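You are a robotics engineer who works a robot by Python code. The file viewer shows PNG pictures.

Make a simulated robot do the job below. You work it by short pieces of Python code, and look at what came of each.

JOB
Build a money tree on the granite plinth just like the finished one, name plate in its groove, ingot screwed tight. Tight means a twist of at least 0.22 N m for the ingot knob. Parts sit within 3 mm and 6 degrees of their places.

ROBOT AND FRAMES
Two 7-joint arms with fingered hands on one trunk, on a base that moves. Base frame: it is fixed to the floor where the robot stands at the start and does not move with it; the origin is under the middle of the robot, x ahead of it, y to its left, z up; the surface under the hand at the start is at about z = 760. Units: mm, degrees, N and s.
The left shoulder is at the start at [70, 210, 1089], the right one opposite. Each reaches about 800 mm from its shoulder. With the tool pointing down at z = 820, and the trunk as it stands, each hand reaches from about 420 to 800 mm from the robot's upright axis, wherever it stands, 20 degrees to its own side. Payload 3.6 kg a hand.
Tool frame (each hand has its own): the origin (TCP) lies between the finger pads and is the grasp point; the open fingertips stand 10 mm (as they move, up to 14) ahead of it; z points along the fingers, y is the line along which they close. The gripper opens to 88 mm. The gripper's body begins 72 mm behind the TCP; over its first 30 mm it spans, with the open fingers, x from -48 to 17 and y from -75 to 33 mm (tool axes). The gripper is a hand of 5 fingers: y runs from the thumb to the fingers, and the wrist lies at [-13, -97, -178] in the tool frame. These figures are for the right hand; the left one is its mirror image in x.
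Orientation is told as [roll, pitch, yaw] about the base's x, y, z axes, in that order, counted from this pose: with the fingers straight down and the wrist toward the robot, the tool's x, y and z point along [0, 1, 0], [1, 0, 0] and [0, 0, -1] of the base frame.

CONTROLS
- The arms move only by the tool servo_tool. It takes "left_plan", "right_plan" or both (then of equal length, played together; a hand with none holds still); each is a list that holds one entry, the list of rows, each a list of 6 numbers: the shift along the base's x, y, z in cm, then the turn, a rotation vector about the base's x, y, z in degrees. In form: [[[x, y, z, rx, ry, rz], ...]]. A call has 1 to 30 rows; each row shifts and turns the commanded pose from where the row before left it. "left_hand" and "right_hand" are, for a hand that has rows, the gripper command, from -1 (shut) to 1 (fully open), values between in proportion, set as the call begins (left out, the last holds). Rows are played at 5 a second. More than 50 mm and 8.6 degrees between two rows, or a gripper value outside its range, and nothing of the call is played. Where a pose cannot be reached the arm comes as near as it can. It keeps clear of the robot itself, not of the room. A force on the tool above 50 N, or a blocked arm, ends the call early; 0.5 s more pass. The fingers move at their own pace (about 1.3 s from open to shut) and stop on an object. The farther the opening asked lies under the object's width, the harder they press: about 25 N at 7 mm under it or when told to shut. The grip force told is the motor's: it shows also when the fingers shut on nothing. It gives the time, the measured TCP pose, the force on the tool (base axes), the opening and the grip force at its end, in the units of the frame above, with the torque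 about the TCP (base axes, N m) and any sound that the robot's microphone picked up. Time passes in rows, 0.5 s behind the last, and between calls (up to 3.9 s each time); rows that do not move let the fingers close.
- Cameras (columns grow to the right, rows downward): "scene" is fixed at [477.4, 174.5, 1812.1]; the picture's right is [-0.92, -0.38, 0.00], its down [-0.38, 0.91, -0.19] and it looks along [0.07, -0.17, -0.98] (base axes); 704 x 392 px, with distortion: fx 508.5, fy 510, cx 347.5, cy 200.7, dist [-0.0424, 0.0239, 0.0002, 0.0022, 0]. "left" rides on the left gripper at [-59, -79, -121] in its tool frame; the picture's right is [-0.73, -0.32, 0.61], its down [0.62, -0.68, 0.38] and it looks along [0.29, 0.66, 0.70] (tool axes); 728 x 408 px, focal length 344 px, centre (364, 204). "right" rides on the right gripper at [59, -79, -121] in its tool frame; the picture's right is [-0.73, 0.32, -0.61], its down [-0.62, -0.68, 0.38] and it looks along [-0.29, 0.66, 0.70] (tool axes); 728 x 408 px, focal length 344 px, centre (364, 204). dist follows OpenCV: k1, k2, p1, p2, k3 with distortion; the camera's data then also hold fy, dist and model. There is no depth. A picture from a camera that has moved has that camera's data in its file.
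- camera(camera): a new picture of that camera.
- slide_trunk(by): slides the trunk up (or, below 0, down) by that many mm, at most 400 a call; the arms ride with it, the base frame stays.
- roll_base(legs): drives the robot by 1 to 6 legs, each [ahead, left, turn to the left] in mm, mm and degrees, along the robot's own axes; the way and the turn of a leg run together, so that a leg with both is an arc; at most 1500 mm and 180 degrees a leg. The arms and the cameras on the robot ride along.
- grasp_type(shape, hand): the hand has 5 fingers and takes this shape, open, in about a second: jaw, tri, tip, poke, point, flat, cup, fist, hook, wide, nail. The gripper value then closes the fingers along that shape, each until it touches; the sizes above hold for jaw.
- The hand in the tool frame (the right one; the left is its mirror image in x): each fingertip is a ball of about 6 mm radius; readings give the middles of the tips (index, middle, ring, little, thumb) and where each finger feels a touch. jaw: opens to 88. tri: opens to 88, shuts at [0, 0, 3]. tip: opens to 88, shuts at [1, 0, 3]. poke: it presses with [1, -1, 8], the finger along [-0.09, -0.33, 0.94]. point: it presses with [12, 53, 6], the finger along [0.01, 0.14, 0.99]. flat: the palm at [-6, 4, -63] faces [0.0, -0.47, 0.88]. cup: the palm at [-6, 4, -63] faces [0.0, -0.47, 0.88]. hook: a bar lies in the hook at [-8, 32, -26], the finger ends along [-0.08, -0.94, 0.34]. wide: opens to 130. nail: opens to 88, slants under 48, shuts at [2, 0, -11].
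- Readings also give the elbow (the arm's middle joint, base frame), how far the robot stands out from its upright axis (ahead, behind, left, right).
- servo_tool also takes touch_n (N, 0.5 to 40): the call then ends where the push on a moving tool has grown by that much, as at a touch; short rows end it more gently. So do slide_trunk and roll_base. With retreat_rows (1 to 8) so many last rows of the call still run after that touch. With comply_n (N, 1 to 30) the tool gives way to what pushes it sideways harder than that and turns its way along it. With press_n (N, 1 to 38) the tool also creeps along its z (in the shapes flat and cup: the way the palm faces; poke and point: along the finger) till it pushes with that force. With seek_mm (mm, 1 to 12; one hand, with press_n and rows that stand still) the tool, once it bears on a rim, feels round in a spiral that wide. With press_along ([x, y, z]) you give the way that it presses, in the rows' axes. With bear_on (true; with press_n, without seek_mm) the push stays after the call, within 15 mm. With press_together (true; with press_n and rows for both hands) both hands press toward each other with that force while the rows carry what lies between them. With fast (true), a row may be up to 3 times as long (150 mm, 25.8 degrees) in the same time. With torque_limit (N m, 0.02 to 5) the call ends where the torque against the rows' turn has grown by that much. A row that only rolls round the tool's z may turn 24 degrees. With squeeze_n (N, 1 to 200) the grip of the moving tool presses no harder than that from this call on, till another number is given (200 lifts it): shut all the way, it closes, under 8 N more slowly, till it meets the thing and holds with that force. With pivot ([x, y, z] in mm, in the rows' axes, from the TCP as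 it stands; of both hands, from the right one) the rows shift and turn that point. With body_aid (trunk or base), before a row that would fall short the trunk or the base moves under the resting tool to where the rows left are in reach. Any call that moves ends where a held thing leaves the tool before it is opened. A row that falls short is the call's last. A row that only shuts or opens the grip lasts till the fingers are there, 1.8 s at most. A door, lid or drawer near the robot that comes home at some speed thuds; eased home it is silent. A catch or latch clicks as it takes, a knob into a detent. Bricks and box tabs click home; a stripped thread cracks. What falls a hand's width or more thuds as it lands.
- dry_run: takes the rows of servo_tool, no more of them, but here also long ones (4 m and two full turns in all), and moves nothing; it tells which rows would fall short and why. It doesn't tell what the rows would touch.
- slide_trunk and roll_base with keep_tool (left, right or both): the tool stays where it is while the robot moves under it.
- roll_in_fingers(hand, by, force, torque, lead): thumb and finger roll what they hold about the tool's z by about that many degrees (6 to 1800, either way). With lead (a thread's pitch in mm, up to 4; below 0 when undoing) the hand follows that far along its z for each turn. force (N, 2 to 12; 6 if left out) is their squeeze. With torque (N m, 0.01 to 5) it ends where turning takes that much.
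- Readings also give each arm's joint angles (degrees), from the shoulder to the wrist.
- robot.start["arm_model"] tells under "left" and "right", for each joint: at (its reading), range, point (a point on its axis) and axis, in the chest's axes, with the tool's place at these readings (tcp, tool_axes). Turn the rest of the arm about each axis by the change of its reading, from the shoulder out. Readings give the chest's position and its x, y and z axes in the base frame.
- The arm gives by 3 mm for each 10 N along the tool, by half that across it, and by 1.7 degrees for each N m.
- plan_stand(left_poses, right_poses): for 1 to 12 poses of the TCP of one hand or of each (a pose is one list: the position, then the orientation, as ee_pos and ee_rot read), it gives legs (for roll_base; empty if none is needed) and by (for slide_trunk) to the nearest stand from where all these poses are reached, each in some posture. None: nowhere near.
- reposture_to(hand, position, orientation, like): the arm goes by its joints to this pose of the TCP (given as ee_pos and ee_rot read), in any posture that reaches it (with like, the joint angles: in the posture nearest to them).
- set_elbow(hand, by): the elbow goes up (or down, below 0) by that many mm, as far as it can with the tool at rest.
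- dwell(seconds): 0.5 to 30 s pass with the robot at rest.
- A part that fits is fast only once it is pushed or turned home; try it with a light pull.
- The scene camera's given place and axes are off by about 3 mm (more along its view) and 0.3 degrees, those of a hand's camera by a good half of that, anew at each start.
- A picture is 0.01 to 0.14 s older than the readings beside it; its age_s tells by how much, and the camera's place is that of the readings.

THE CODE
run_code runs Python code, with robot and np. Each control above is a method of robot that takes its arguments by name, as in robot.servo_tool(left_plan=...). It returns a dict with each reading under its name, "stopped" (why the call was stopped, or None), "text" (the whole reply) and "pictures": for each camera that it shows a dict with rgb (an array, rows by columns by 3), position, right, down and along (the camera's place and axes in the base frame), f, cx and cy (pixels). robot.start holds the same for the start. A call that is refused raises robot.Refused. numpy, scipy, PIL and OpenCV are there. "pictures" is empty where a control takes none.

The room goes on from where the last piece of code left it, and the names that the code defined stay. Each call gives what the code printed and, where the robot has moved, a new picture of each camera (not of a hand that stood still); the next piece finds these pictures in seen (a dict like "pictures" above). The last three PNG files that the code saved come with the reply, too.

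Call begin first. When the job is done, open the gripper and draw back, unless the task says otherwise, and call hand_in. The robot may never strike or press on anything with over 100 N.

Request:
begin()

```text
The code runs in /workdir/runs/start0.
clock: 0.0
left_ee_pos: [527.2, 261.6, 1045.8]
left_ee_rot: [0.0, 0.1, 0.0]
left_wrist_force: [0.2, 0.0, -0.2]
left_wrist_torque: [0.02, 0.01, -0.01]
left_opening: 87.7
left_finger_force: 0.2
left_shape: jaw
left_fingertips: [[-4.7, 49.2, 2.0], [8.8, 49.9, 3.1], [22.8, 50.0, 0.3], [36.1, 48.3, -16.0], [-0.3, -49.0, 1.2]]
left_joint angles: [106.8, 62.8, -85.2, 110.8, 76.6, -80.9, 48.7]
left_elbow: [228.9, 471.5, 1139.0]
right_ee_pos: [514.9, -206.6, 1011.6]
right_ee_rot: [0.0, 0.1, 0.1]
right_wrist_force: [-0.4, -0.1, -1.0]
right_wrist_torque: [-0.01, -0.04, -0.02]
right_opening: 87.5
right_finger_force: 0.0
right_shape: jaw
right_fingertips: [[5.3, 49.0, 1.4], [-8.8, 49.4, 3.1], [-22.3, 50.5, -0.1], [-35.6, 48.1, -17.0], [0.1, -49.5, 0.6]]
right_joint angles: [103.7, 58.0, -87.0, 117.7, -108.9, 80.9, -119.2]
right_elbow: [253.0, -455.3, 1137.7]
trunk travel left (down, up): [-625.0, 315.0]
robot x, y, heading: [0.1, -1.3, 0.2]
stands out: [592.0, 267.0, 537.0, 520.0]
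chest position: [3.4, -0.1, 1088.9]
chest axes: [[1.0, 0.0, -0.0027], [0.0, 1.0, -0.0002], [0.0027, 0.0002, 1.0]]
at 0 s; pictures: scene, right, left
```

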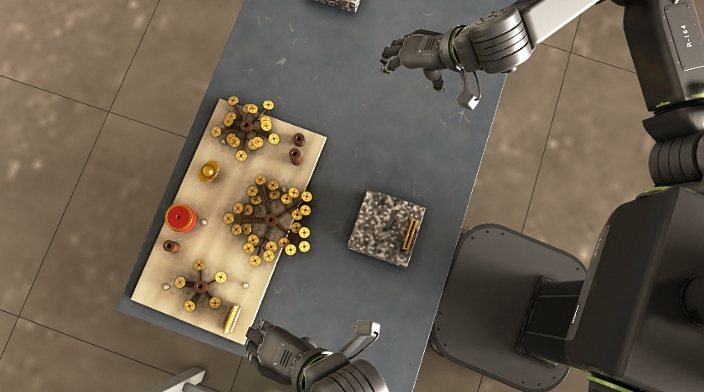

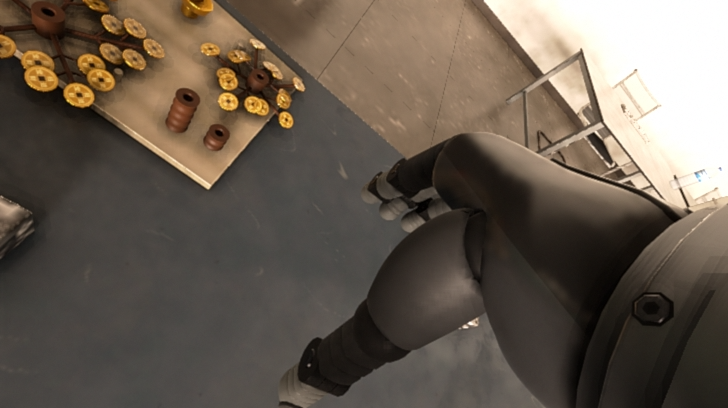

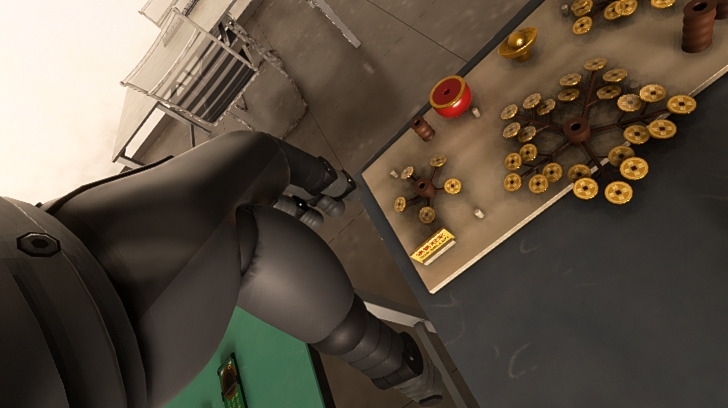

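```python
import numpy as np, cv2, json
from PIL import Image
print(robot.start.keys())
for k,v in robot.start['pictures'].items():
    print(k,{a:(b if a!='rgb' else b.shape) for a,b in v.items()})
print(robot.start['arm_model'])
im=robot.start['pictures']['scene']['rgb']
Image.fromarray(im[60:360,100:450]).resize((1400,1200),Image.LANCZOS).save('a.png')
Image.fromarray(im[0:100,250:450]).resize((1200,600),Image.LANCZOS).save('b.png')
```

```text
dict_keys(['stopped', 'text', 'clock', 'left_ee_pos', 'left_ee_rot', 'left_wrist_force', 'left_wrist_torque', 'left_opening', 'left_finger_force', 'left_shape', 'left_fingertips', 'left_joint angles', 'left_elbow', 'right_ee_pos', 'right_ee_rot', 'right_wrist_force', 'right_wrist_torque', 'right_opening', 'right_finger_force', 'right_shape', 'right_fingertips', 'right_joint angles', 'right_elbow', 'trunk travel left (down, up)', 'robot x, y, heading', 'stands out', 'chest position', 'chest axes', 'pictures', 'arm_model'])
scene {'position': array([ 477.4,  174.5, 1812.1]), 'right': array([-0.9231, -0.3846,  0.    ]), 'down': array([-0.3778,  0.9068, -0.1872]), 'along': array([ 0.072 , -0.1728, -0.9823]), 'f': 508.5, 'cx': 347.5, 'cy': 200.7, 'fy': 510.0, 'dist': array([-0.0424,  0.0239,  0.0002,  0.0022,  0.    ]), 'model': 'radial', 'age_s': 0.067, 'rgb': (392, 704, 3)}
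right {'position': array([ 435.3, -146.7, 1130.8]), 'right': array([ 0.3242, -0.7258,  0.6068]), 'down': array([-0.6813, -0.6242, -0.3825]), 'along': array([ 0.6564, -0.2894, -0.6968]), 'f': 344.1, 'cx': 364.0, 'cy': 204.0, 'age_s': 0.088, 'rgb': (408, 728, 3)}
left {'position': array([ 448.2,  200.8, 1166.7]), 'right': array([-0.3253, -0.7251, -0.607 ]), 'down': array([-0.6802,  0.6253, -0.3825]), 'along': array([ 0.6569,  0.2884, -0.6966]), 'f': 344.1, 'cx': 364.0, 'cy': 204.0, 'age_s': 0.083, 'rgb': (408, 728, 3)}
{'left': {'at': [106.81, 62.8, -85.22, 110.81, 76.56, -80.92, 48.71], 'range': [[-66.0, 170.0], [-23.0, 147.0], [-147.0, 147.0], [2.0, 144.0], [-164.0, 164.0], [-81.0, 81.0], [-172.0, 172.0]], 'point': [[67.1, 142.2, 0.3], [67.1, 210.1, 0.4], [107.4, 292.0, 12.6], [225.2, 469.7, 51.2], [302.9, 420.0, 83.3], [424.6, 273.1, 136.5], [457.8, 273.1, 92.8]], 'axis': [[0.0, -1.0, -0.0002], [-0.2918, -0.0002, 0.9565], [-0.4373, -0.8894, -0.1335], [0.3616, -0.0379, -0.9316], [-0.6144, 0.7418, -0.2687], [-0.598, -0.66, -0.4547], [-0.6052, -0.0002, 0.7961]], 'slides': [False, False, False, False, False, False, False], 'tcp': [522.2, 260.6, -40.9], 'tool_axes': [[-0.0002, 1.0, 0.0001], [1.0, 0.0002, 0.0042], [0.0042, 0.0001, -1.0]]}, 'right': {'at': [103.67, 57.98, -86.97, 117.66, -108.92, 80.92, -119.2], 'range': [[-66.0, 170.0], [-23.0, 147.0], [-147.0, 147.0], [2.0, 144.0], [-164.0, 164.0], [-81.0, 81.0], [-172.0, 172.0]], 'point': [[67.1, -142.5, 0.3], [67.1, -210.5, 0.3], [114.5, -288.5, 11.9], [248.6, -455.2, 46.5], [317.4, -389.5, 68.7], [412.0, -218.7, 101.5], [445.3, -218.7, 57.8]], 'axis': [[0.0, -1.0, -0.0002], [0.2389, 0.0002, -0.971], [0.5148, -0.8479, 0.1266], [-0.2821, -0.0282, 0.959], [0.4781, 0.8625, 0.166], [-0.6953, 0.4871, -0.5284], [0.6053, 0.0006,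 -0.796]], 'slides': [False, False, False, False, False, False, False], 'tcp': [509.7, -206.0, -75.9], 'tool_axes': [[-0.001, 1.0, 0.0], [1.0, 0.001, 0.0044], [0.0044, 0.0, -1.0]]}}
at 0 s; pictures: a.png, b.png
```

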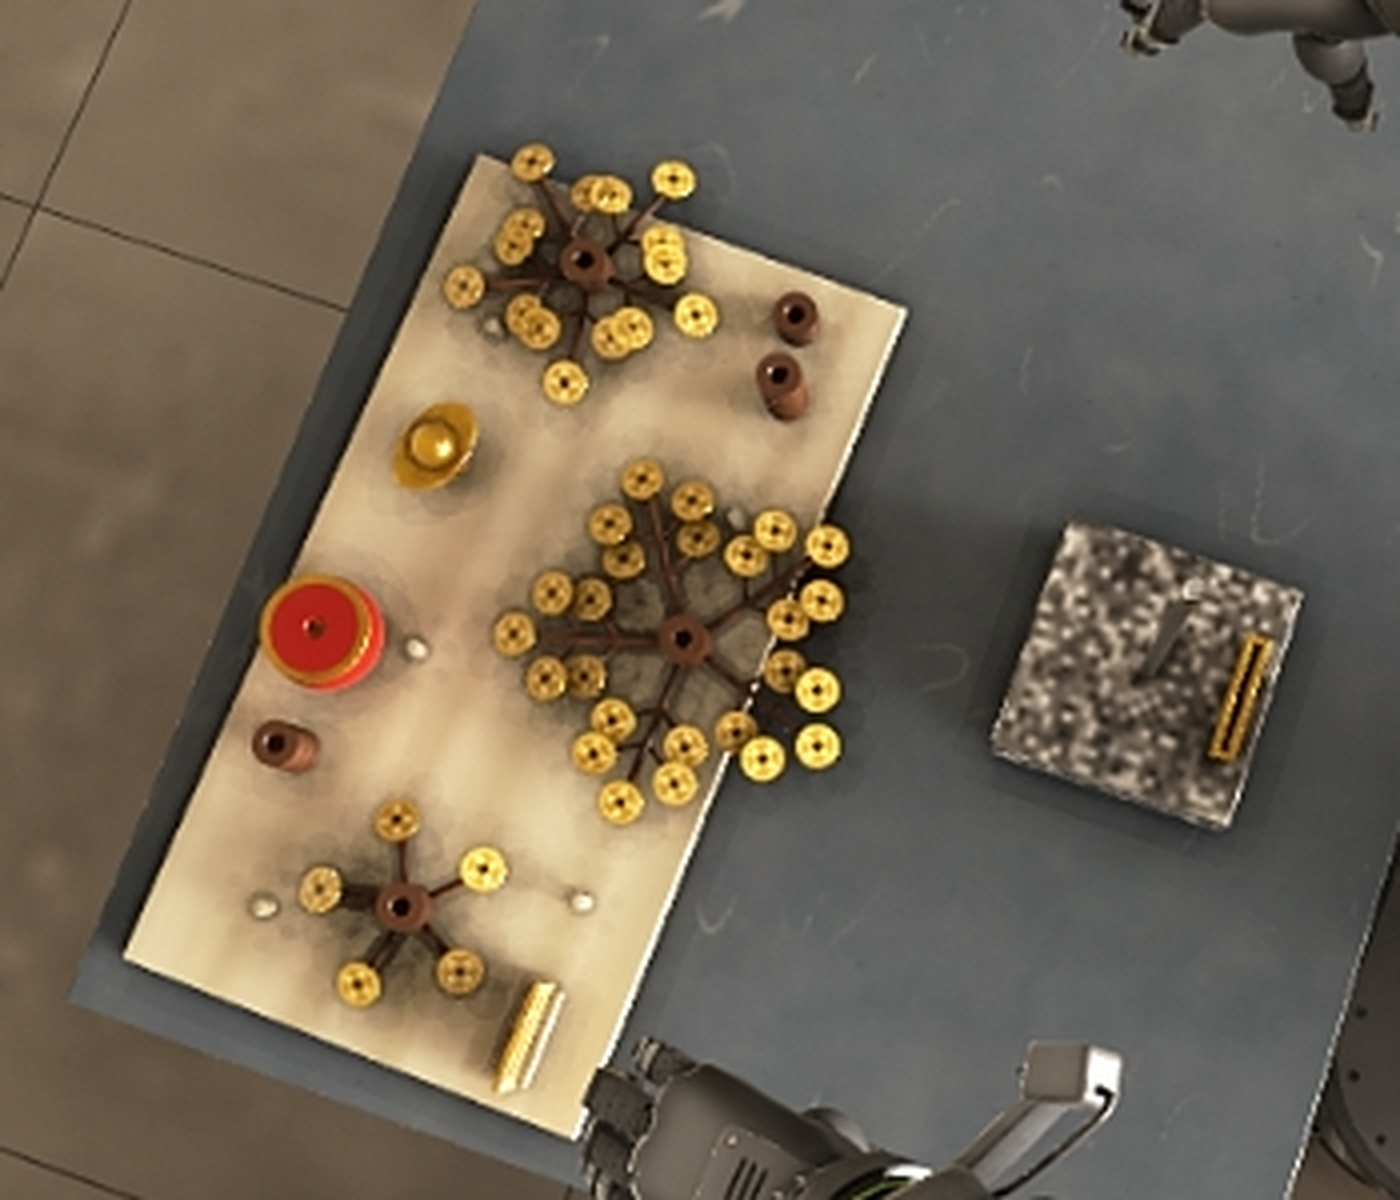

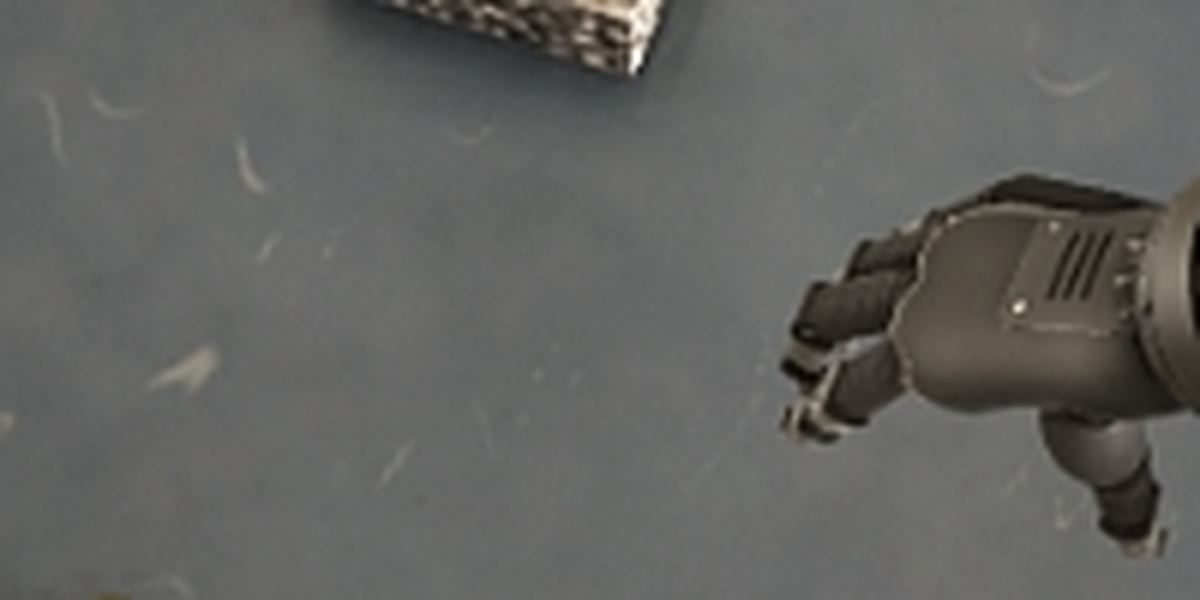

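```python
from scipy.spatial.transform import Rotation as Rot
R0=np.array([[0,1,0],[1,0,0],[0,0,-1.]]).T
def rpy2R(r): return Rot.from_euler('xyz',r,degrees=True).as_matrix()@R0
def R2rpy(R): return Rot.from_matrix(R@R0.T).as_euler('xyz',degrees=True)
def Kd(p):
    K=np.array([[p['f'],0,p['cx']],[0,p.get('fy',p['f']),p['cy']],[0,0,1.]]); d=np.array(p.get('dist',np.zeros(5)),float); return K,d
def ray(p,u,v):
    K,d=Kd(p)
    x,y=cv2.undistortPoints(np.array([[[u,v]]],float),K,d)[0,0]
    r=x*np.array(p['right'])+y*np.array(p['down'])+np.array(p['along']); return np.array(p['position'],float),r/np.linalg.norm(r)
def onz(p,u,v,z):
    o,r=ray(p,u,v); return o+r*(z-o[2])/r[2]
def proj(p,X):
    X=np.atleast_2d(np.array(X,float)); K,d=Kd(p)
    M=np.array([p['right'],p['down'],p['along']]); c=(X-p['position'])@M.T
    uv,_=cv2.projectPoints(c,np.zeros(3),np.zeros(3),K,d); uv=uv[:,0]
    return uv[0] if len(uv)==1 else uv
def tri(obs):
    A=np.zeros((3,3));b=np.zeros(3);rs=[]
    for p,u,v in obs:
        o,r=ray(p,u,v);P=np.eye(3)-np.outer(r,r);A+=P;b+=P@o;rs.append((o,P))
    X=np.linalg.solve(A,b); return X,[round(float(np.linalg.norm(P@(X-o))),2) for o,P in rs]
np.set_printoptions(precision=2,suppress=True,linewidth=160)
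S0=robot.start['pictures']['scene'];RR0=robot.start['pictures']['right'];LL0=robot.start['pictures']['left']
def a2s(x,y): return (100+(x+.5)/4-.5,60+(y+.5)/4-.5)
for n,(x,y),z in [('plinth c1',(1070,522),790),('c2',(1302,594),790),('c3',(1226,828),790),('c4',(992,750),790),('rod base',(1140,678),790),('board',(480,155),772),('board',(906,310),772),('board',(578,1138),772),('board',(125,958),772),
  ('mid',(585,260),800),('big',(684,638),800),('small',(401,906),800),('sp1',(796,315),795),('sp2',(779,375),815),('sp3',(273,744),805),('pot',(315,626),810),('ingot',(432,442),800),('plate',(528,1035),790)]:
    print(n,onz(S0,*a2s(x,y),z))
print('fin corner',onz(S0,356,12,760))
print('table',[onz(S0,*q,760) for q in [(118,310),(244,0),(505,75),(415,390)]])
```

```text
plinth c1 [523.59 -41.16 790.  ]
c2 [400.19 -52.02 790.  ]
c3 [392.81  73.1  790.  ]
c4 [515.64  82.13 790.  ]
rod base [460.48  19.72 790.  ]
board [ 897.85 -110.06  772.  ]
board [ 648.79 -118.08  772.  ]
board [632.25 337.62 772.  ]
board [881.77 347.7  772.  ]
mid [810.24 -70.88 800.  ]
big [680.18  90.87 800.  ]
small [755.05 266.68 800.  ]
sp1 [697.01 -87.09 795.  ]
sp2 [687.91 -49.54 815.  ]
sp3 [847.51 219.37 805.  ]
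pot [852.28 157.81 810.  ]
ingot [842.19  48.29 800.  ]
plate [672.75 299.74 790.  ]
fin corner [ 704.89 -420.97  760.  ]
table [array([901.18, 379.66, 760.  ]), array([ 954.68, -351.15,  760.  ]), array([ 340.93, -406.65,  760.  ]), array([285.57, 288.86, 760.  ])]
at 0 s; pictures: none, as the robot has not moved
```

```python
ST=dict(robot.start); PICS={}
def upd(r):
    for k,v in r.items():
        if k not in('pictures',): ST[k]=v
    return r
def pose(h): return np.array(ST[h+'_ee_pos'],float),rpy2R(ST[h+'_ee_rot'])
def mkrows(p0,Ra,p1,Rb,step=30,astep=6,n=None):
    d=np.array(p1,float)-p0; rv=Rot.from_matrix(Rb@Ra.T).as_rotvec(degrees=True)
    if n is None: n=max(1,int(np.ceil(np.linalg.norm(d)/step)),int(np.ceil(np.linalg.norm(rv)/astep)))
    return [[float(a) for a in list(d/n/10)+list(rv/n)] for _ in range(n)]
def brief(r,h):
    print(h,'pos',r[h+'_ee_pos'],'rot',r[h+'_ee_rot'],'F',r[h+'_wrist_force'],'T',r[h+'_wrist_torque'],'open',r[h+'_opening'],'grip',r[h+'_finger_force'],'stop',r['stopped'])
def servo(h,rows,grip=None,quiet=False,**kw):
    a={h+'_plan':[rows]}
    if grip is not None:a[h+'_hand']=float(grip)
    r=upd(robot.servo_tool(**a,**kw))
    if not quiet: brief(r,h)
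    return r
def toR(o): 
    o=np.array(o,float); return o if o.shape==(3,3) else rpy2R(o)
def goto(h,p,o=None,step=30,astep=6,grip=None,**kw):
    p0,Ra=pose(h); Rb=Ra if o is None else toR(o)
    rows=mkrows(p0,Ra,p0 if p is None else p,Rb,step,astep)
    for i in range(0,len(rows),30):
        r=servo(h,rows[i:i+30],grip,**kw)
        if r['stopped']: break
    return r
def dry(h,p,o=None):
    p0,Ra=pose(h); Rb=Ra if o is None else toR(o)
    r=robot.dry_run(**{h+'_plan':[mkrows(p0,Ra,p,Rb,40,8)[:30]]}); print(r['text']); return r
def cam(c,name=None):
    r=upd(robot.camera(camera=c)); p=r['pictures'][c]
    if name: PICS[name]=p
    return p
def show(p,fn='a.png',box=None,s=2,pts=None,grid=False):
    im=p['rgb']; x0,y0,x1,y1=box or (0,0,im.shape[1],im.shape[0])
    o=cv2.resize(np.ascontiguousarray(im[y0:y1,x0:x1]),None,fx=s,fy=s,interpolation=cv2.INTER_CUBIC)
    if pts is not None:
        for u,v in np.atleast_2d(pts):
            cv2.circle(o,(int(round((u-x0+.5)*s-.5)),int(round((v-y0+.5)*s-.5))),2,(0,255,255),-1)
    if grid:
        for u in range((x0//grid+1)*grid,x1,grid):
            X=int((u-x0+.5)*s-.5); cv2.line(o,(X,0),(X,8),(0,255,0),1); cv2.putText(o,str(u),(X-12,20),0,0.4,(0,255,0),1)
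        for v in range((y0//grid+1)*grid,y1,grid):
            Y=int((v-y0+.5)*s-.5); cv2.line(o,(0,Y),(8,Y),(0,255,0),1); cv2.putText(o,str(v),(10,Y+4),0,0.4,(0,255,0),1)
    Image.fromarray(o).save(fn); return o
dry('right',[515,-280,1030],[0,-15,-50])
r=goto('right',[515,-280,1030],[0,-15,-50]); print(r['text'])
```

```text
every row is in reach
right fingertips at the last pose, as now bent (base frame): [[549.0, -313.0, 1040.0], [539.0, -323.0, 1039.0], [527.0, -331.0, 1042.0], [513.0, -335.0, 1057.0], [483.0, -243.0, 1015.0]]
right pos [515.0, -280.2, 1028.0] rot [0.0, -15.1, -50.1] F [0.6, -0.4, 0.4] T [0.05, 0.02, -0.05] open 87.5 grip 0.0 stop None
clock: 3.0
left_ee_pos: [527.5, 261.6, 1046.1]
left_ee_rot: [0.0, 0.1, 0.0]
left_wrist_force: [-0.9, 0.8, 0.0]
left_wrist_torque: [0.0, 0.03, -0.01]
left_opening: 87.7
left_finger_force: 0.1
left_shape: jaw
left_fingertips: [[-4.7, 49.2, 2.0], [8.8, 49.9, 3.1], [22.8, 50.0, 0.3], [36.1, 48.3, -16.0], [-0.3, -49.0, 1.2]]
left_joint angles: [106.8, 62.7, -85.2, 110.7, 76.6, -80.9, 48.7]
left_elbow: [227.6, 470.2, 1140.8]
right_ee_pos: [515.0, -280.2, 1028.0]
right_ee_rot: [0.0, -15.1, -50.1]
right_wrist_force: [0.6, -0.4, 0.4]
right_wrist_torque: [0.05, 0.02, -0.05]
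right_opening: 87.5
right_finger_force: 0.0
right_shape: jaw
right_fingertips: [[5.3, 49.0, 1.4], [-8.8, 49.4, 3.1], [-22.3, 50.5, -0.1], [-35.6, 48.1, -17.0], [0.1, -49.5, 0.6]]
right_joint angles: [147.6, 35.4, -144.6, 118.9, -104.7, 81.7, -61.0]
right_elbow: [229.9, -374.2, 1295.7]
right joints allow a turn about the tool's z of: [0.0, -80.0]
trunk travel left (down, up): [-625.0, 315.0]
robot x, y, heading: [0.1, -1.3, 0.2]
stands out: [592.0, 267.0, 537.0, 449.0]
chest position: [3.3, 0.1, 1089.4]
chest axes: [[1.0, 0.0, -0.0026], [0.0, 1.0, -0.0004], [0.0026, 0.0004, 1.0]]
at 3 s; pictures: scene, right
```

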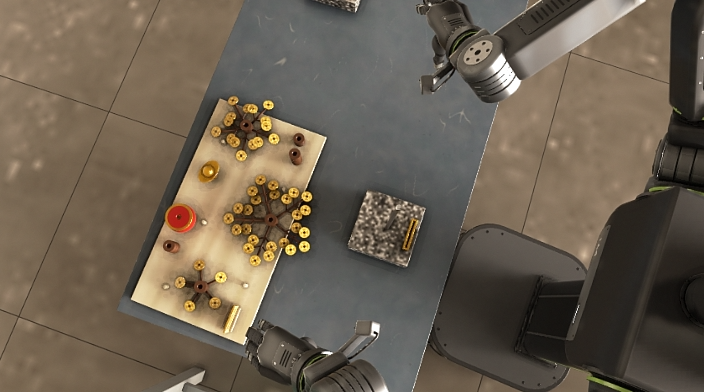

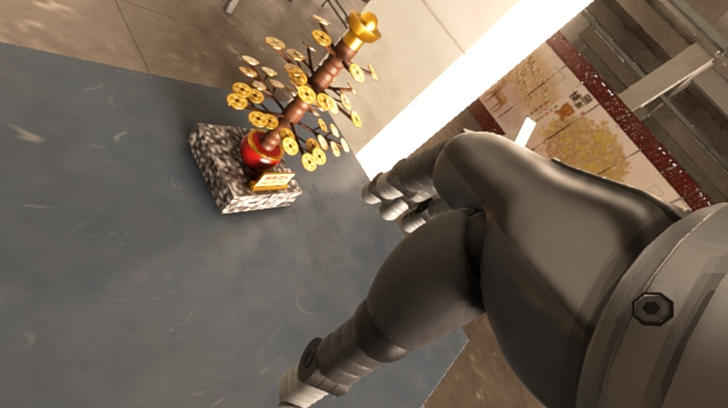

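```python
PICS['f1']=p=seen['right']
print({k:v for k,v in p.items() if k!='rgb'})
show(p,'a.png',(170,0,400,230),5,grid=20)
print(onz(p,223,213,760),onz(p,297,203,760),onz(p,188,143,760))
```

```text
{'position': array([ 490.9, -159. , 1124.1]), 'right': array([-0.46, -0.58,  0.67]), 'down': array([-0.84,  0.03, -0.55]), 'along': array([ 0.3 , -0.81, -0.5 ]), 'f': 344.1, 'cx': 364.0, 'cy': 204.0, 'age_s': 0.066}
[ 704.76 -423.07  760.  ] [ 716.49 -563.2   760.  ] [ 822.56 -412.02  760.  ]
at 3 s; pictures: a.png
```

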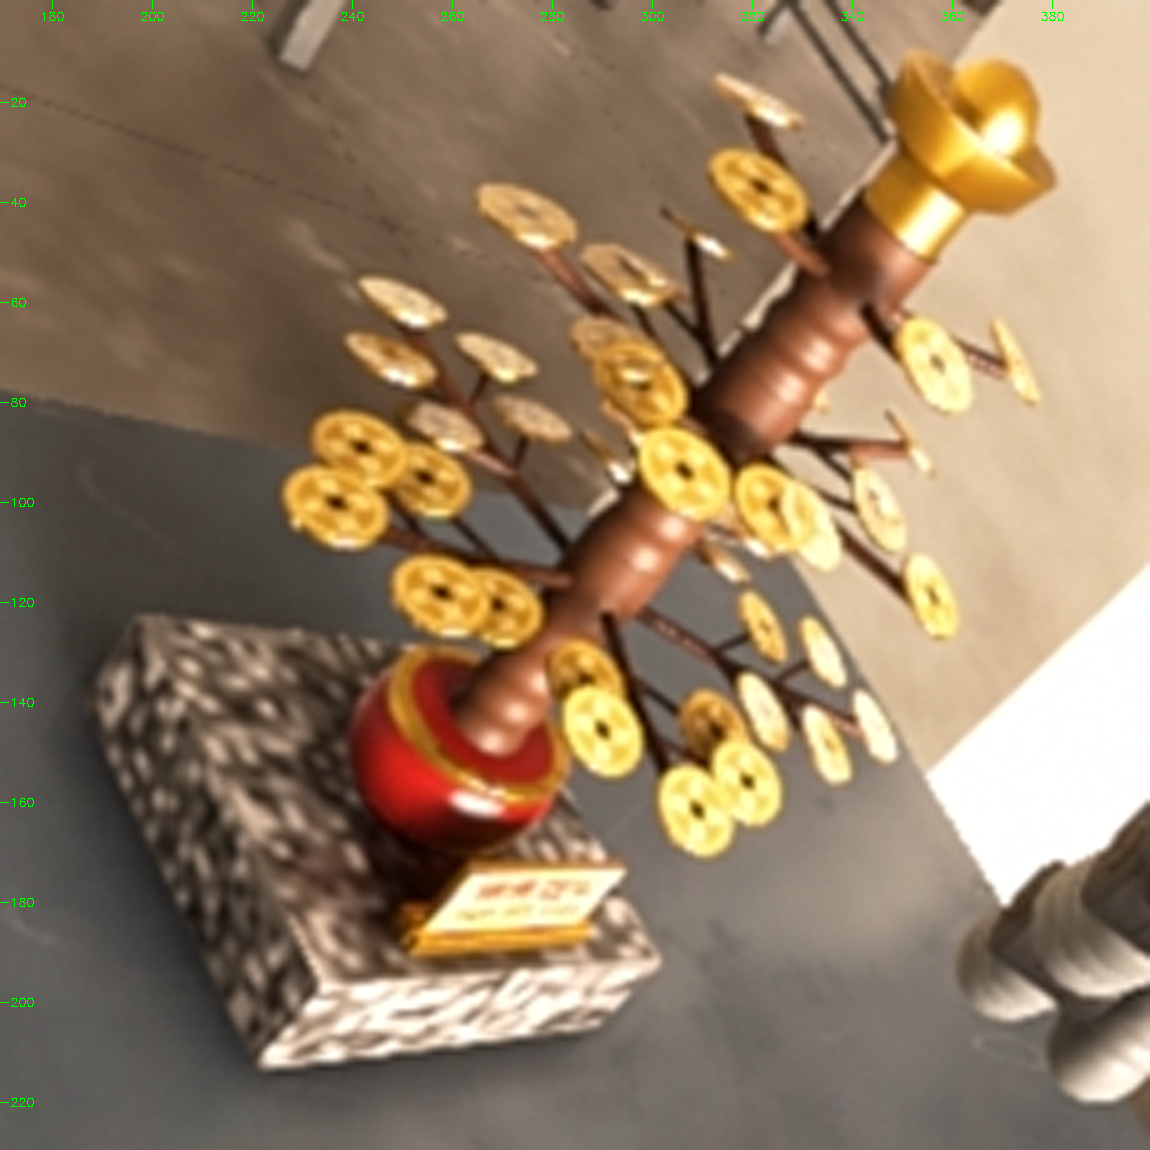

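```python
from scipy.optimize import least_squares
CAMT={}
for h,pp in (('right',RR0),('left',LL0)):
    p0=np.array(robot.start[h+'_ee_pos']);Rr=rpy2R(robot.start[h+'_ee_rot'])
    CAMT[h]=(Rr.T@(pp['position']-p0),Rr.T@np.array([pp['right'],pp['down'],pp['along']]).T)
print(CAMT)
def lookpose(h,cpos,target,uv,roll=0):
    t,M=CAMT[h]; d=M@np.array([(uv[0]-364)/344.1,(uv[1]-204)/344.1,1]); d/=np.linalg.norm(d)
    w=np.array(target,float)-cpos; w/=np.linalg.norm(w)
    s=least_squares(lambda a: rpy2R([roll,a[0],a[1]])@d-w,[-20,np.degrees(np.arctan2(w[1],w[0]))])
    o=[roll,s.x[0],s.x[1]]; return np.array(cpos)-rpy2R(o)@t,np.array(o)
def ortho(p,origin,ex,ey,xr,yr,s=4,grid=10,fn=None,lines=False):
    # resample picture on a plane origin+ex*a+ey*b ; b upward
    a=np.arange(xr[0],xr[1],1/s);b=np.arange(yr[1],yr[0],-1/s);A,B=np.meshgrid(a,b)
    X=np.array(origin,float)+A[...,None]*np.array(ex,float)+B[...,None]*np.array(ey,float)
    M=np.array([p['right'],p['down'],p['along']]); c=(X-p['position'])@M.T
    x=c[...,0]/c[...,2];y=c[...,1]/c[...,2];K,d=Kd(p);r2=x*x+y*y;k=1+d[0]*r2+d[1]*r2*r2
    xd=x*k+2*d[2]*x*y+d[3]*(r2+2*x*x);yd=y*k+d[2]*(r2+2*y*y)+2*d[3]*x*y
    o=cv2.remap(np.ascontiguousarray(p['rgb']),(K[0,0]*xd+K[0,2]).astype('f4'),(K[1,1]*yd+K[1,2]).astype('f4'),cv2.INTER_CUBIC)
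    if grid:
        for u in range(int(np.ceil(xr[0]/grid))*grid,int(xr[1]),grid):
            Xp=int(round((u-xr[0])*s)); cv2.line(o,(Xp,0),(Xp,o.shape[0] if lines else 8),(0,255,0),1); cv2.putText(o,str(u),(Xp-12,20),0,0.38,(0,255,0),1)
        for v in range(int(np.ceil(yr[0]/grid))*grid,int(yr[1]),grid):
            Y=int(round((yr[1]-v)*s)); cv2.line(o,(0,Y),(o.shape[1] if lines else 8,Y),(0,255,0),1); cv2.putText(o,str(v),(10,Y+4),0,0.38,(0,255,0),1)
    if fn: Image.fromarray(o).save(fn)
    return o
def side(p,xy,w,zr,s=4,**k):
    d=np.array([xy[0],xy[1],0.])-p['position']; d[2]=0; d/=np.linalg.norm(d); ex=np.array([d[1],-d[0],0])
    return ortho(p,[xy[0],xy[1],0],ex,[0,0,1],(-w,w),zr,s,**k)
def top(p,z,xr,yr,s=4,**k):
    # picture: up = +x, right = -y (labels on top are -y)
    return ortho(p,[0,0,z],[0,-1,0],[1,0,0],(-yr[1],-yr[0]),xr,s,**k)
P,O=lookpose('right',np.array([510,-370,960.]),[770,-478,930],(230,170)); print(P,O)
dry('right',P,O)
```

```text
{'right': (array([  60.04,  -79.7 , -119.06]), array([[-0.73, -0.62, -0.29],
       [ 0.32, -0.68,  0.66],
       [-0.61,  0.38,  0.7 ]])), 'left': (array([ -60.8 ,  -79.21, -120.76]), array([[-0.73,  0.63,  0.29],
       [-0.32, -0.68,  0.66],
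       [ 0.61,  0.38,  0.7 ]]))}
[ 612.86 -485.41  944.75] [  0.   -50.09 -25.44]
right hand would fall short: row 5, 6, 7 (row 5: joint 3, 5 at its end (1 is at the shoulder); short by 13.0 mm and 3.0 degrees; another posture of the arm reaches the last pose; with body_aid the robot looks for a place from which the rows are in reach)
right fingertips at the last pose, as now bent (base frame): [[644.0, -494.0, 982.0], [639.0, -508.0, 982.0], [631.0, -519.0, 984.0], [613.0, -525.0, 993.0], [584.0, -471.0, 907.0]]
at 3 s; pictures: scene
```

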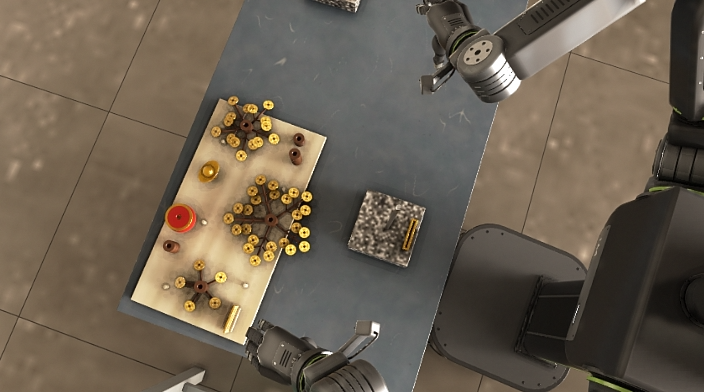

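```python
AM=robot.start['arm_model']
def fk(h,q,allpts=False):
    m=AM[h];T=np.eye(4);pts=[]
    for i in range(7):
        a=np.array(m['axis'][i],float);a/=np.linalg.norm(a);p=np.array(m['point'][i],float)
        pts.append(T[:3,:3]@p+T[:3,3])
        Rr=Rot.from_rotvec(a*np.radians(q[i]-m['at'][i])).as_matrix();A=np.eye(4);A[:3,:3]=Rr;A[:3,3]=p-Rr@p;T=T@A
    C=np.array(ST['chest axes']).T;c=np.array(ST['chest position'])
    P=C@(T[:3,:3]@np.array(m['tcp'])+T[:3,3])+c;Rr=C@T[:3,:3]@np.array(m['tool_axes']).T
    return (P,Rr,[C@x+c for x in pts]) if allpts else (P,Rr)
print(fk('right',ST['right_joint angles'])[0],R2rpy(fk('right',ST['right_joint angles'])[1]))
def ik(h,p,o,q0=None,n=12,dz=0,seed=0):
    Rb=toR(o);rg=np.array(AM[h]['range']);mid=rg.mean(1);hw=(rg[:,1]-rg[:,0])/2;out=[];rs=np.random.RandomState(seed);p=np.array(p,float)-[0,0,dz]
    def f(q,w):
        P,Rr=fk(h,q);return np.r_[P-p,3*Rot.from_matrix(Rr@Rb.T).as_rotvec(degrees=True),w*((q-mid)/hw)**3]
    for k in range(n):
        q=np.clip(np.array(q0,float),rg[:,0]+.1,rg[:,1]-.1) if (q0 is not None and k==0) else mid+hw*rs.uniform(-.8,.8,7)
        s=least_squares(f,q,bounds=(rg[:,0],rg[:,1]),args=(1.5,),max_nfev=60)
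        e=np.linalg.norm(s.fun[:6])
        if e<2 and not any(np.abs(s.x-x[1]).max()<10 for x in out): out.append((float(np.min(hw-np.abs(s.x-mid))),s.x,fk(h,s.x,True)[2][3]+[0,0,dz]))
    return sorted(out,key=lambda x:-x[0])
def pik(*a,**k):
    o=ik(*a,**k)
    for m,q,e in o: print(' margin %.0f'%m,q.round(0),'elbow',e.round(0))
    if not o: print(' none')
    return o
P,O=lookpose('right',np.array([480,-360,960.]),[770,-478,930],(230,170)); print(P,O)
pik('right',P,O)
print(); pik('right',[460,20,1080],[0,0,0]);print(); pik('right',[460,20,1080],[0,0,45]);print(); pik('right',[460,20,850],[0,0,45]);print(); pik('right',[700,-60,800],[0,0,20]);print(); pik('right',[850,50,800],[0,0,20])
```

```text
[ 512.41 -279.9  1029.45] [  0.04 -15.18 -50.15]
[ 583.84 -474.72  946.26] [  0.   -50.7  -25.02]
 margin 35 [ 10.  34.  13. 109.  -3. -42.  33.] elbow [ 140. -387.  847.]
 margin 33 [  9.  65. -11. 109. -14. -48.  79.] elbow [ 119. -487.  962.]
 margin 30 [ 24.  77. -35. 109. -17. -51.  96.] elbow [ 127. -506. 1022.]
 margin 5 [  96.  -18.  116.  109.   11.  -66. -116.] elbow [ 369. -138. 1108.]

 margin 15 [ 143.   14. -115.  107.  -80.   66.  -92.] elbow [ 262. -259. 1326.]
 margin 15 [ 143.   14. -114.  107.   99.  -66.   88.] elbow [ 264. -260. 1324.]

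 margin 23 [ 125.   29.  -99.  107.  -80.   58. -143.] elbow [ 305. -334. 1246.]
 margin 23 [124.  29. -99. 108. 100. -58.  37.] elbow [ 306. -334. 1245.]
 margin 0 [ 163.    4. -147.  107.   -5.   24.  166.] elbow [ 185. -218. 1375.]

 margin 29 [  96.   29. -108.  115. -124.   49. -123.] elbow [ 352. -334. 1109.]
 margin 27 [  90.   30. -101.  115.   56.  -54.   53.] elbow [ 350. -341. 1082.]

 margin 32 [ 75.  14. -83.  51.  63. -49.  23.] elbow [ 366. -257. 1016.]
 margin 27 [ 69.  13. -69.  51.  53. -54.  19.] elbow [ 360. -251.  992.]
 margin 19 [  83.   14. -102.   51. -103.   41. -153.] elbow [ 372. -256. 1048.]
 margin 17 [ 58.   4. -37.  51.  30. -64.   6.] elbow [ 344. -216.  948.]
 margin 0 [ 56. -23.  25.  51. 161.  67. 154.] elbow [ 322. -102.  949.]

 none
at 3 s; pictures: none, as the robot has not moved
```

```python
o=pik('right',[500,-300,1060],[0,-45,-25],q0=[10,34,13,109,-3,-42,33])
```

```text
margin 1 [ 32. -20.  14. 142. 155.  80. 161.] elbow [ 249. -110.  859.]
 margin 0 [ 32. -18.  13. 142. -25. -81. -16.] elbow [ 248. -121.  854.]
at 3 s; pictures: none, as the robot has not moved
```

```python
for p_,o_ in [([560,-300,1000],[0,-45,-10]),([600,-260,1000],[0,-45,-15]),([520,-400,980],[0,-45,-25]),([560,-330,950],[0,-45,-25])]:
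    print(p_,o_);pik('right',p_,o_,q0=[10,34,13,109,-3,-42,33],n=6)
```

```text
[560, -300, 1000] [0, -45, -10]
 margin 14 [ 24.  55. -18. 130.   4. -66.  56.] elbow [ 170. -458.  935.]
 margin 14 [ 32.  64. -30. 130.   3. -66.  67.] elbow [ 169. -480.  978.]
 margin 14 [ 50.  72. -53. 130.   3. -65.  79.] elbow [ 171. -495. 1029.]
[600, -260, 1000] [0, -45, -15]
 margin 13 [ 26.   7.  -2. 122. -13. -68.  15.] elbow [ 229. -249.  828.]
 margin 5 [ 52.  55. -51. 122.  -2. -76.  71.] elbow [ 237. -447.  984.]
 margin 0 [ 28. -16.  12. 122. 164.  62. 170.] elbow [ 234. -134.  840.]
[520, -400, 980] [0, -45, -25]
 margin 12 [  9.  25.  15. 132.  -2. -67.  22.] elbow [ 141. -346.  822.]
 margin 11 [ 17.  82. -24. 132.  -2. -70.  88.] elbow [ 111. -513. 1047.]
[560, -330, 950] [0, -45, -25]
 margin 18 [ 14.   9.   5. 126. -19. -63.  19.] elbow [ 170. -259.  802.]
 margin 7 [ 18.  43. -17. 126. -16. -74.  57.] elbow [ 166. -415.  880.]
 margin 0 [ 18. -14.  18. 126. 164.  55. 172.] elbow [ 191. -145.  814.]
at 3 s; pictures: none, as the robot has not moved
```

```python
def repost(h,p,o,like=None):
    a=dict(hand=h,position=[float(x) for x in p],orientation=[float(x) for x in o])
    if like is not None:a['like']=[float(x) for x in like]
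    r=upd(robot.reposture_to(**a)); brief(r,h); print(r[h+'_joint angles'],r[h+'_elbow']); return r
r=repost('right',[560,-300,1000],[0,-45,-10],[32,64,-30,130,3,-66,67])
p=cam('right','f2')
dry('right',P,O)
```

```text
right pos [560.3, -299.3, 999.8] rot [0.2, -45.1, -10.0] F [-0.5, 1.0, 0.2] T [0.03, 0.02, -0.01] open 87.9 grip 0.1 stop None
[54.9, 73.3, -57.9, 130.5, 2.5, -65.1, 81.1] [168.1, -496.2, 1035.9]
every row is in reach
right fingertips at the last pose, as now bent (base frame): [[615.0, -485.0, 983.0], [611.0, -498.0, 983.0], [602.0, -510.0, 985.0], [585.0, -516.0, 994.0], [555.0, -462.0, 907.0]]
at 7 s; pictures: scene, right
```

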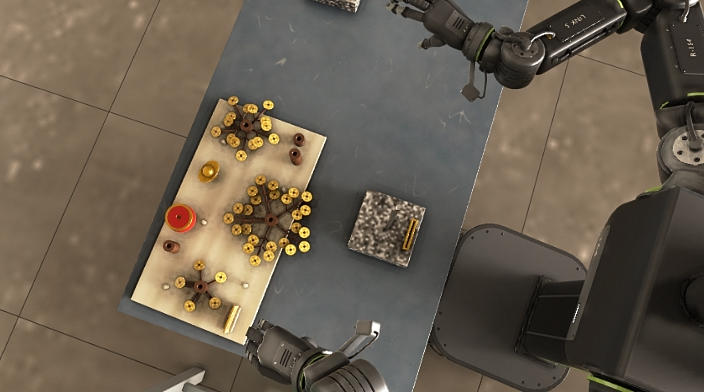

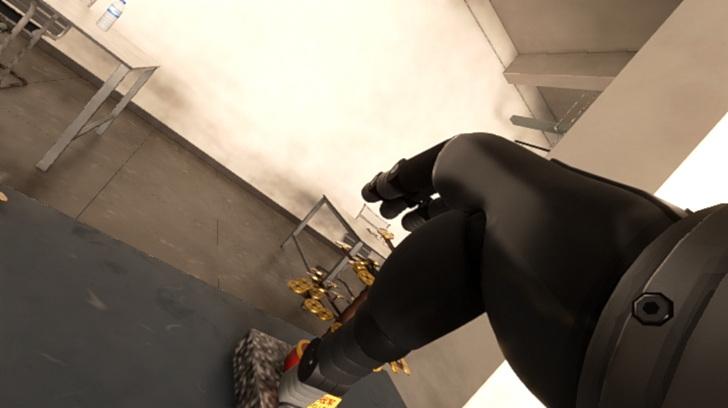

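```python
r=goto('right',P,O); p=cam('right','f3')
side(p,[770,-480],120,(750,1110),3.5,fn='a.png');
```

```text
right pos [583.5, -474.8, 946.6] rot [-0.3, -50.5, -24.8] F [-1.2, -0.6, 1.3] T [0.02, 0.03, 0.02] open 87.9 grip 0.0 stop None
at 9 s; pictures: scene, right, a.png
```

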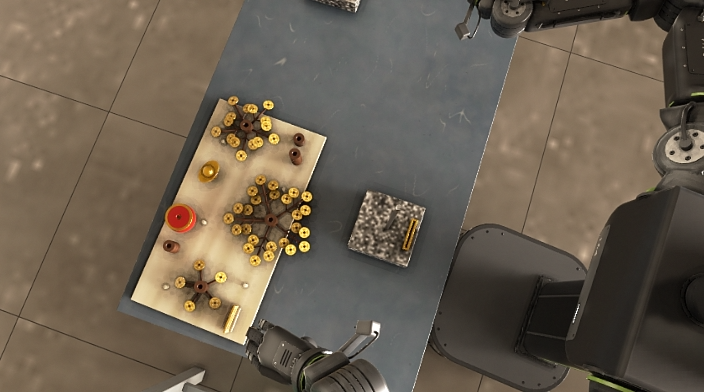

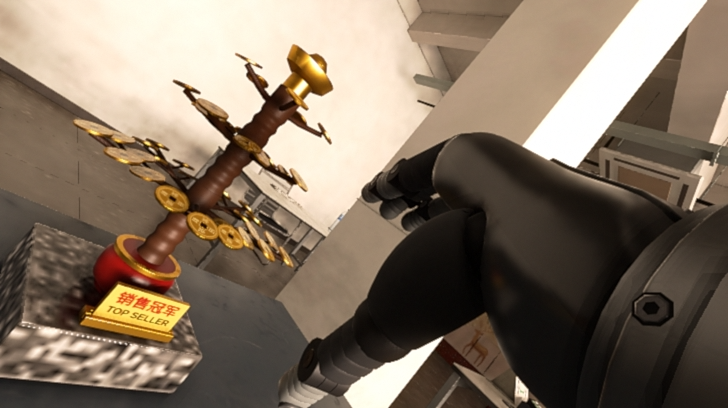

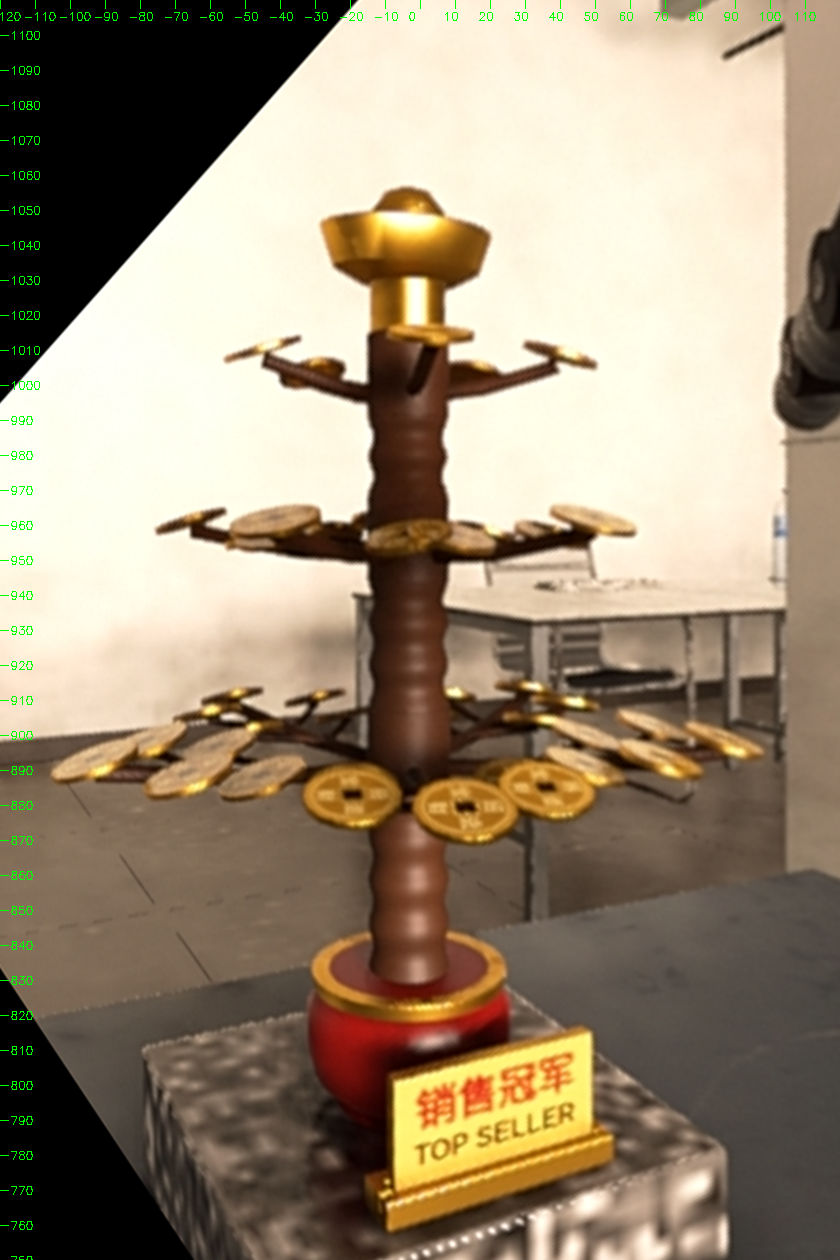

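```python
show(p,'a.png',(0,20,360,408),3.5,grid=20)
im=side(p,[770,-477],25,(820,1065),6); im=(255*(im/255.)**0.55).astype('u1'); Image.fromarray(im).save('b.png')
print(tri([(PICS['f1'],372,14.5),(p,322,57)]))
```

```text
(array([ 771.66, -475.33, 1055.66]), [1.12, 1.12])
at 9 s; pictures: a.png, b.png
```

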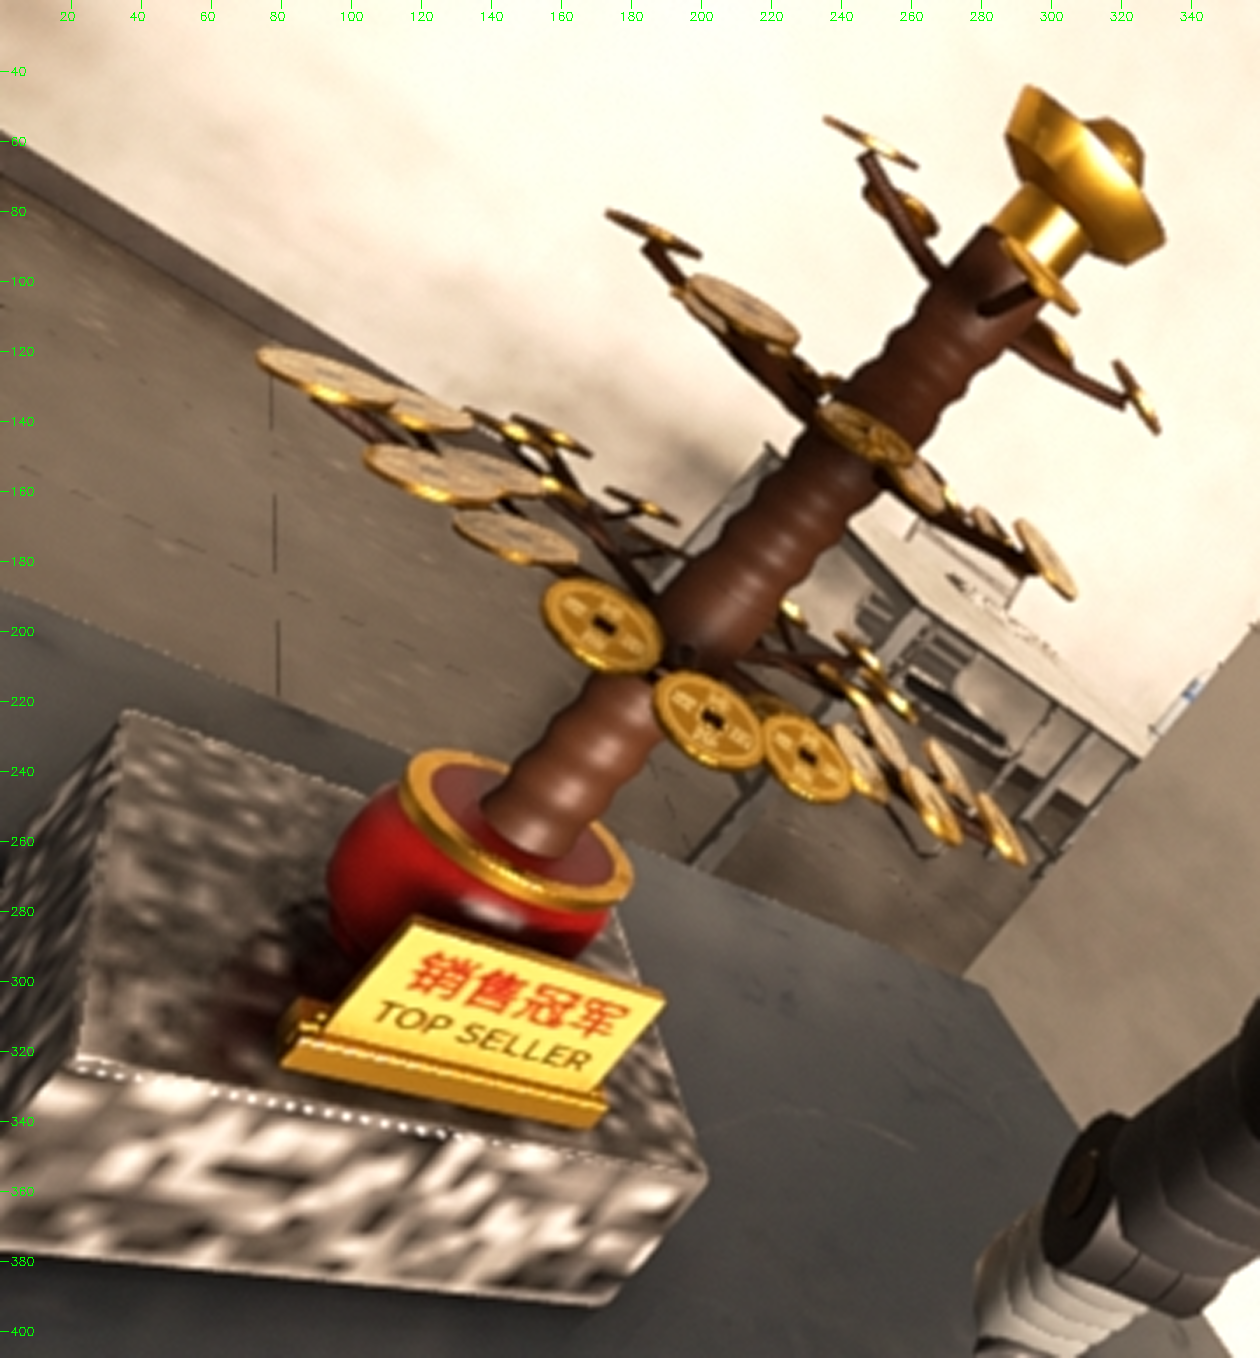

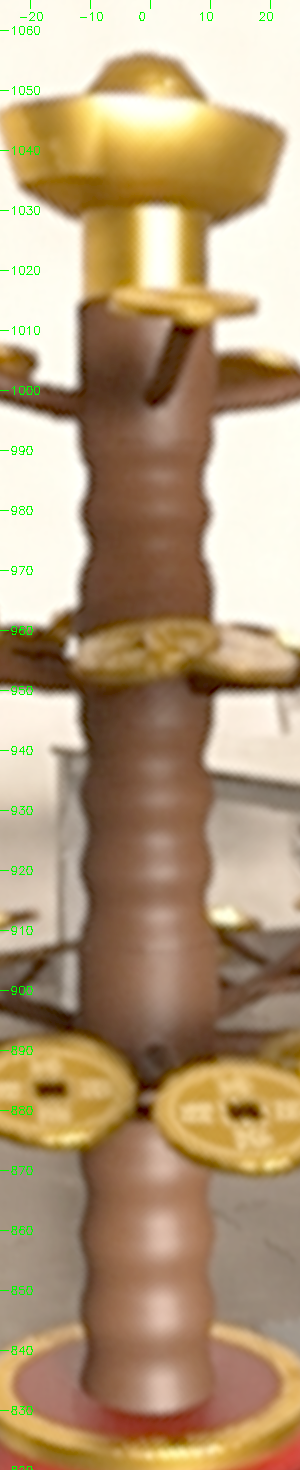

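```python
for cp,tg,uv in [([560,-400,1200],[770,-477,930],(220,170)),([650,-400,1290],[770,-477,930],(200,230)),([560,-480,1150],[770,-477,930],(220,170))]:
    P,O=lookpose('right',np.array(cp,float),tg,uv); print(P,O); pik('right',P,O,q0=ST['right_joint angles'],n=4)
```

```text
[ 616.56 -494.99 1090.86] [  0.    -6.58 -26.33]
 margin 19 [121.  -4. 107.  69.  84.  54. 138.] elbow [ 338. -216. 1243.]
 margin 12 [ 121.   60. -106.   69.   76.  -69.   35.] elbow [ 226. -462. 1174.]
[ 678.44 -491.43 1167.67] [  0.     2.43 -33.89]
 none
[ 654.8  -548.4  1047.69] [  0.   -10.64  -4.91]
 margin 22 [101.  56. -82.  41.  90. -59. -12.] elbow [ 262. -448. 1131.]
 margin 18 [111.  17. 105.  41. 101.  63. 120.] elbow [ 341. -324. 1183.]
 margin 4 [106.  56. -95.  41. -82.  56. 168.] elbow [ 259. -448. 1142.]
at 9 s; pictures: none, as the robot has not moved
```

```python
P,O=lookpose('right',np.array([560,-400,1200.]),[770,-477,930],(220,170))
d=dry('right',P,O)
if 'every row' in d['text']:
    r=goto('right',P,O); p=cam('right','f4'); print(ST['right_joint angles'])
    show(p,'a.png',(80,20,360,300),4,grid=20)
```

```text
every row is in reach
right fingertips at the last pose, as now bent (base frame): [[663.0, -513.0, 1095.0], [658.0, -526.0, 1094.0], [651.0, -539.0, 1097.0], [642.0, -549.0, 1112.0], [572.0, -474.0, 1084.0]]
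right pos [616.9, -495.1, 1091.7] rot [0.0, -6.4, -26.5] F [0.5, -1.1, -0.6] T [0.02, -0.01, 0.0] open 87.9 grip 0.1 stop None
[96.2, 59.6, -65.5, 69.2, 58.4, -81.6, 30.2]
at 11 s; pictures: scene, right, a.png
```

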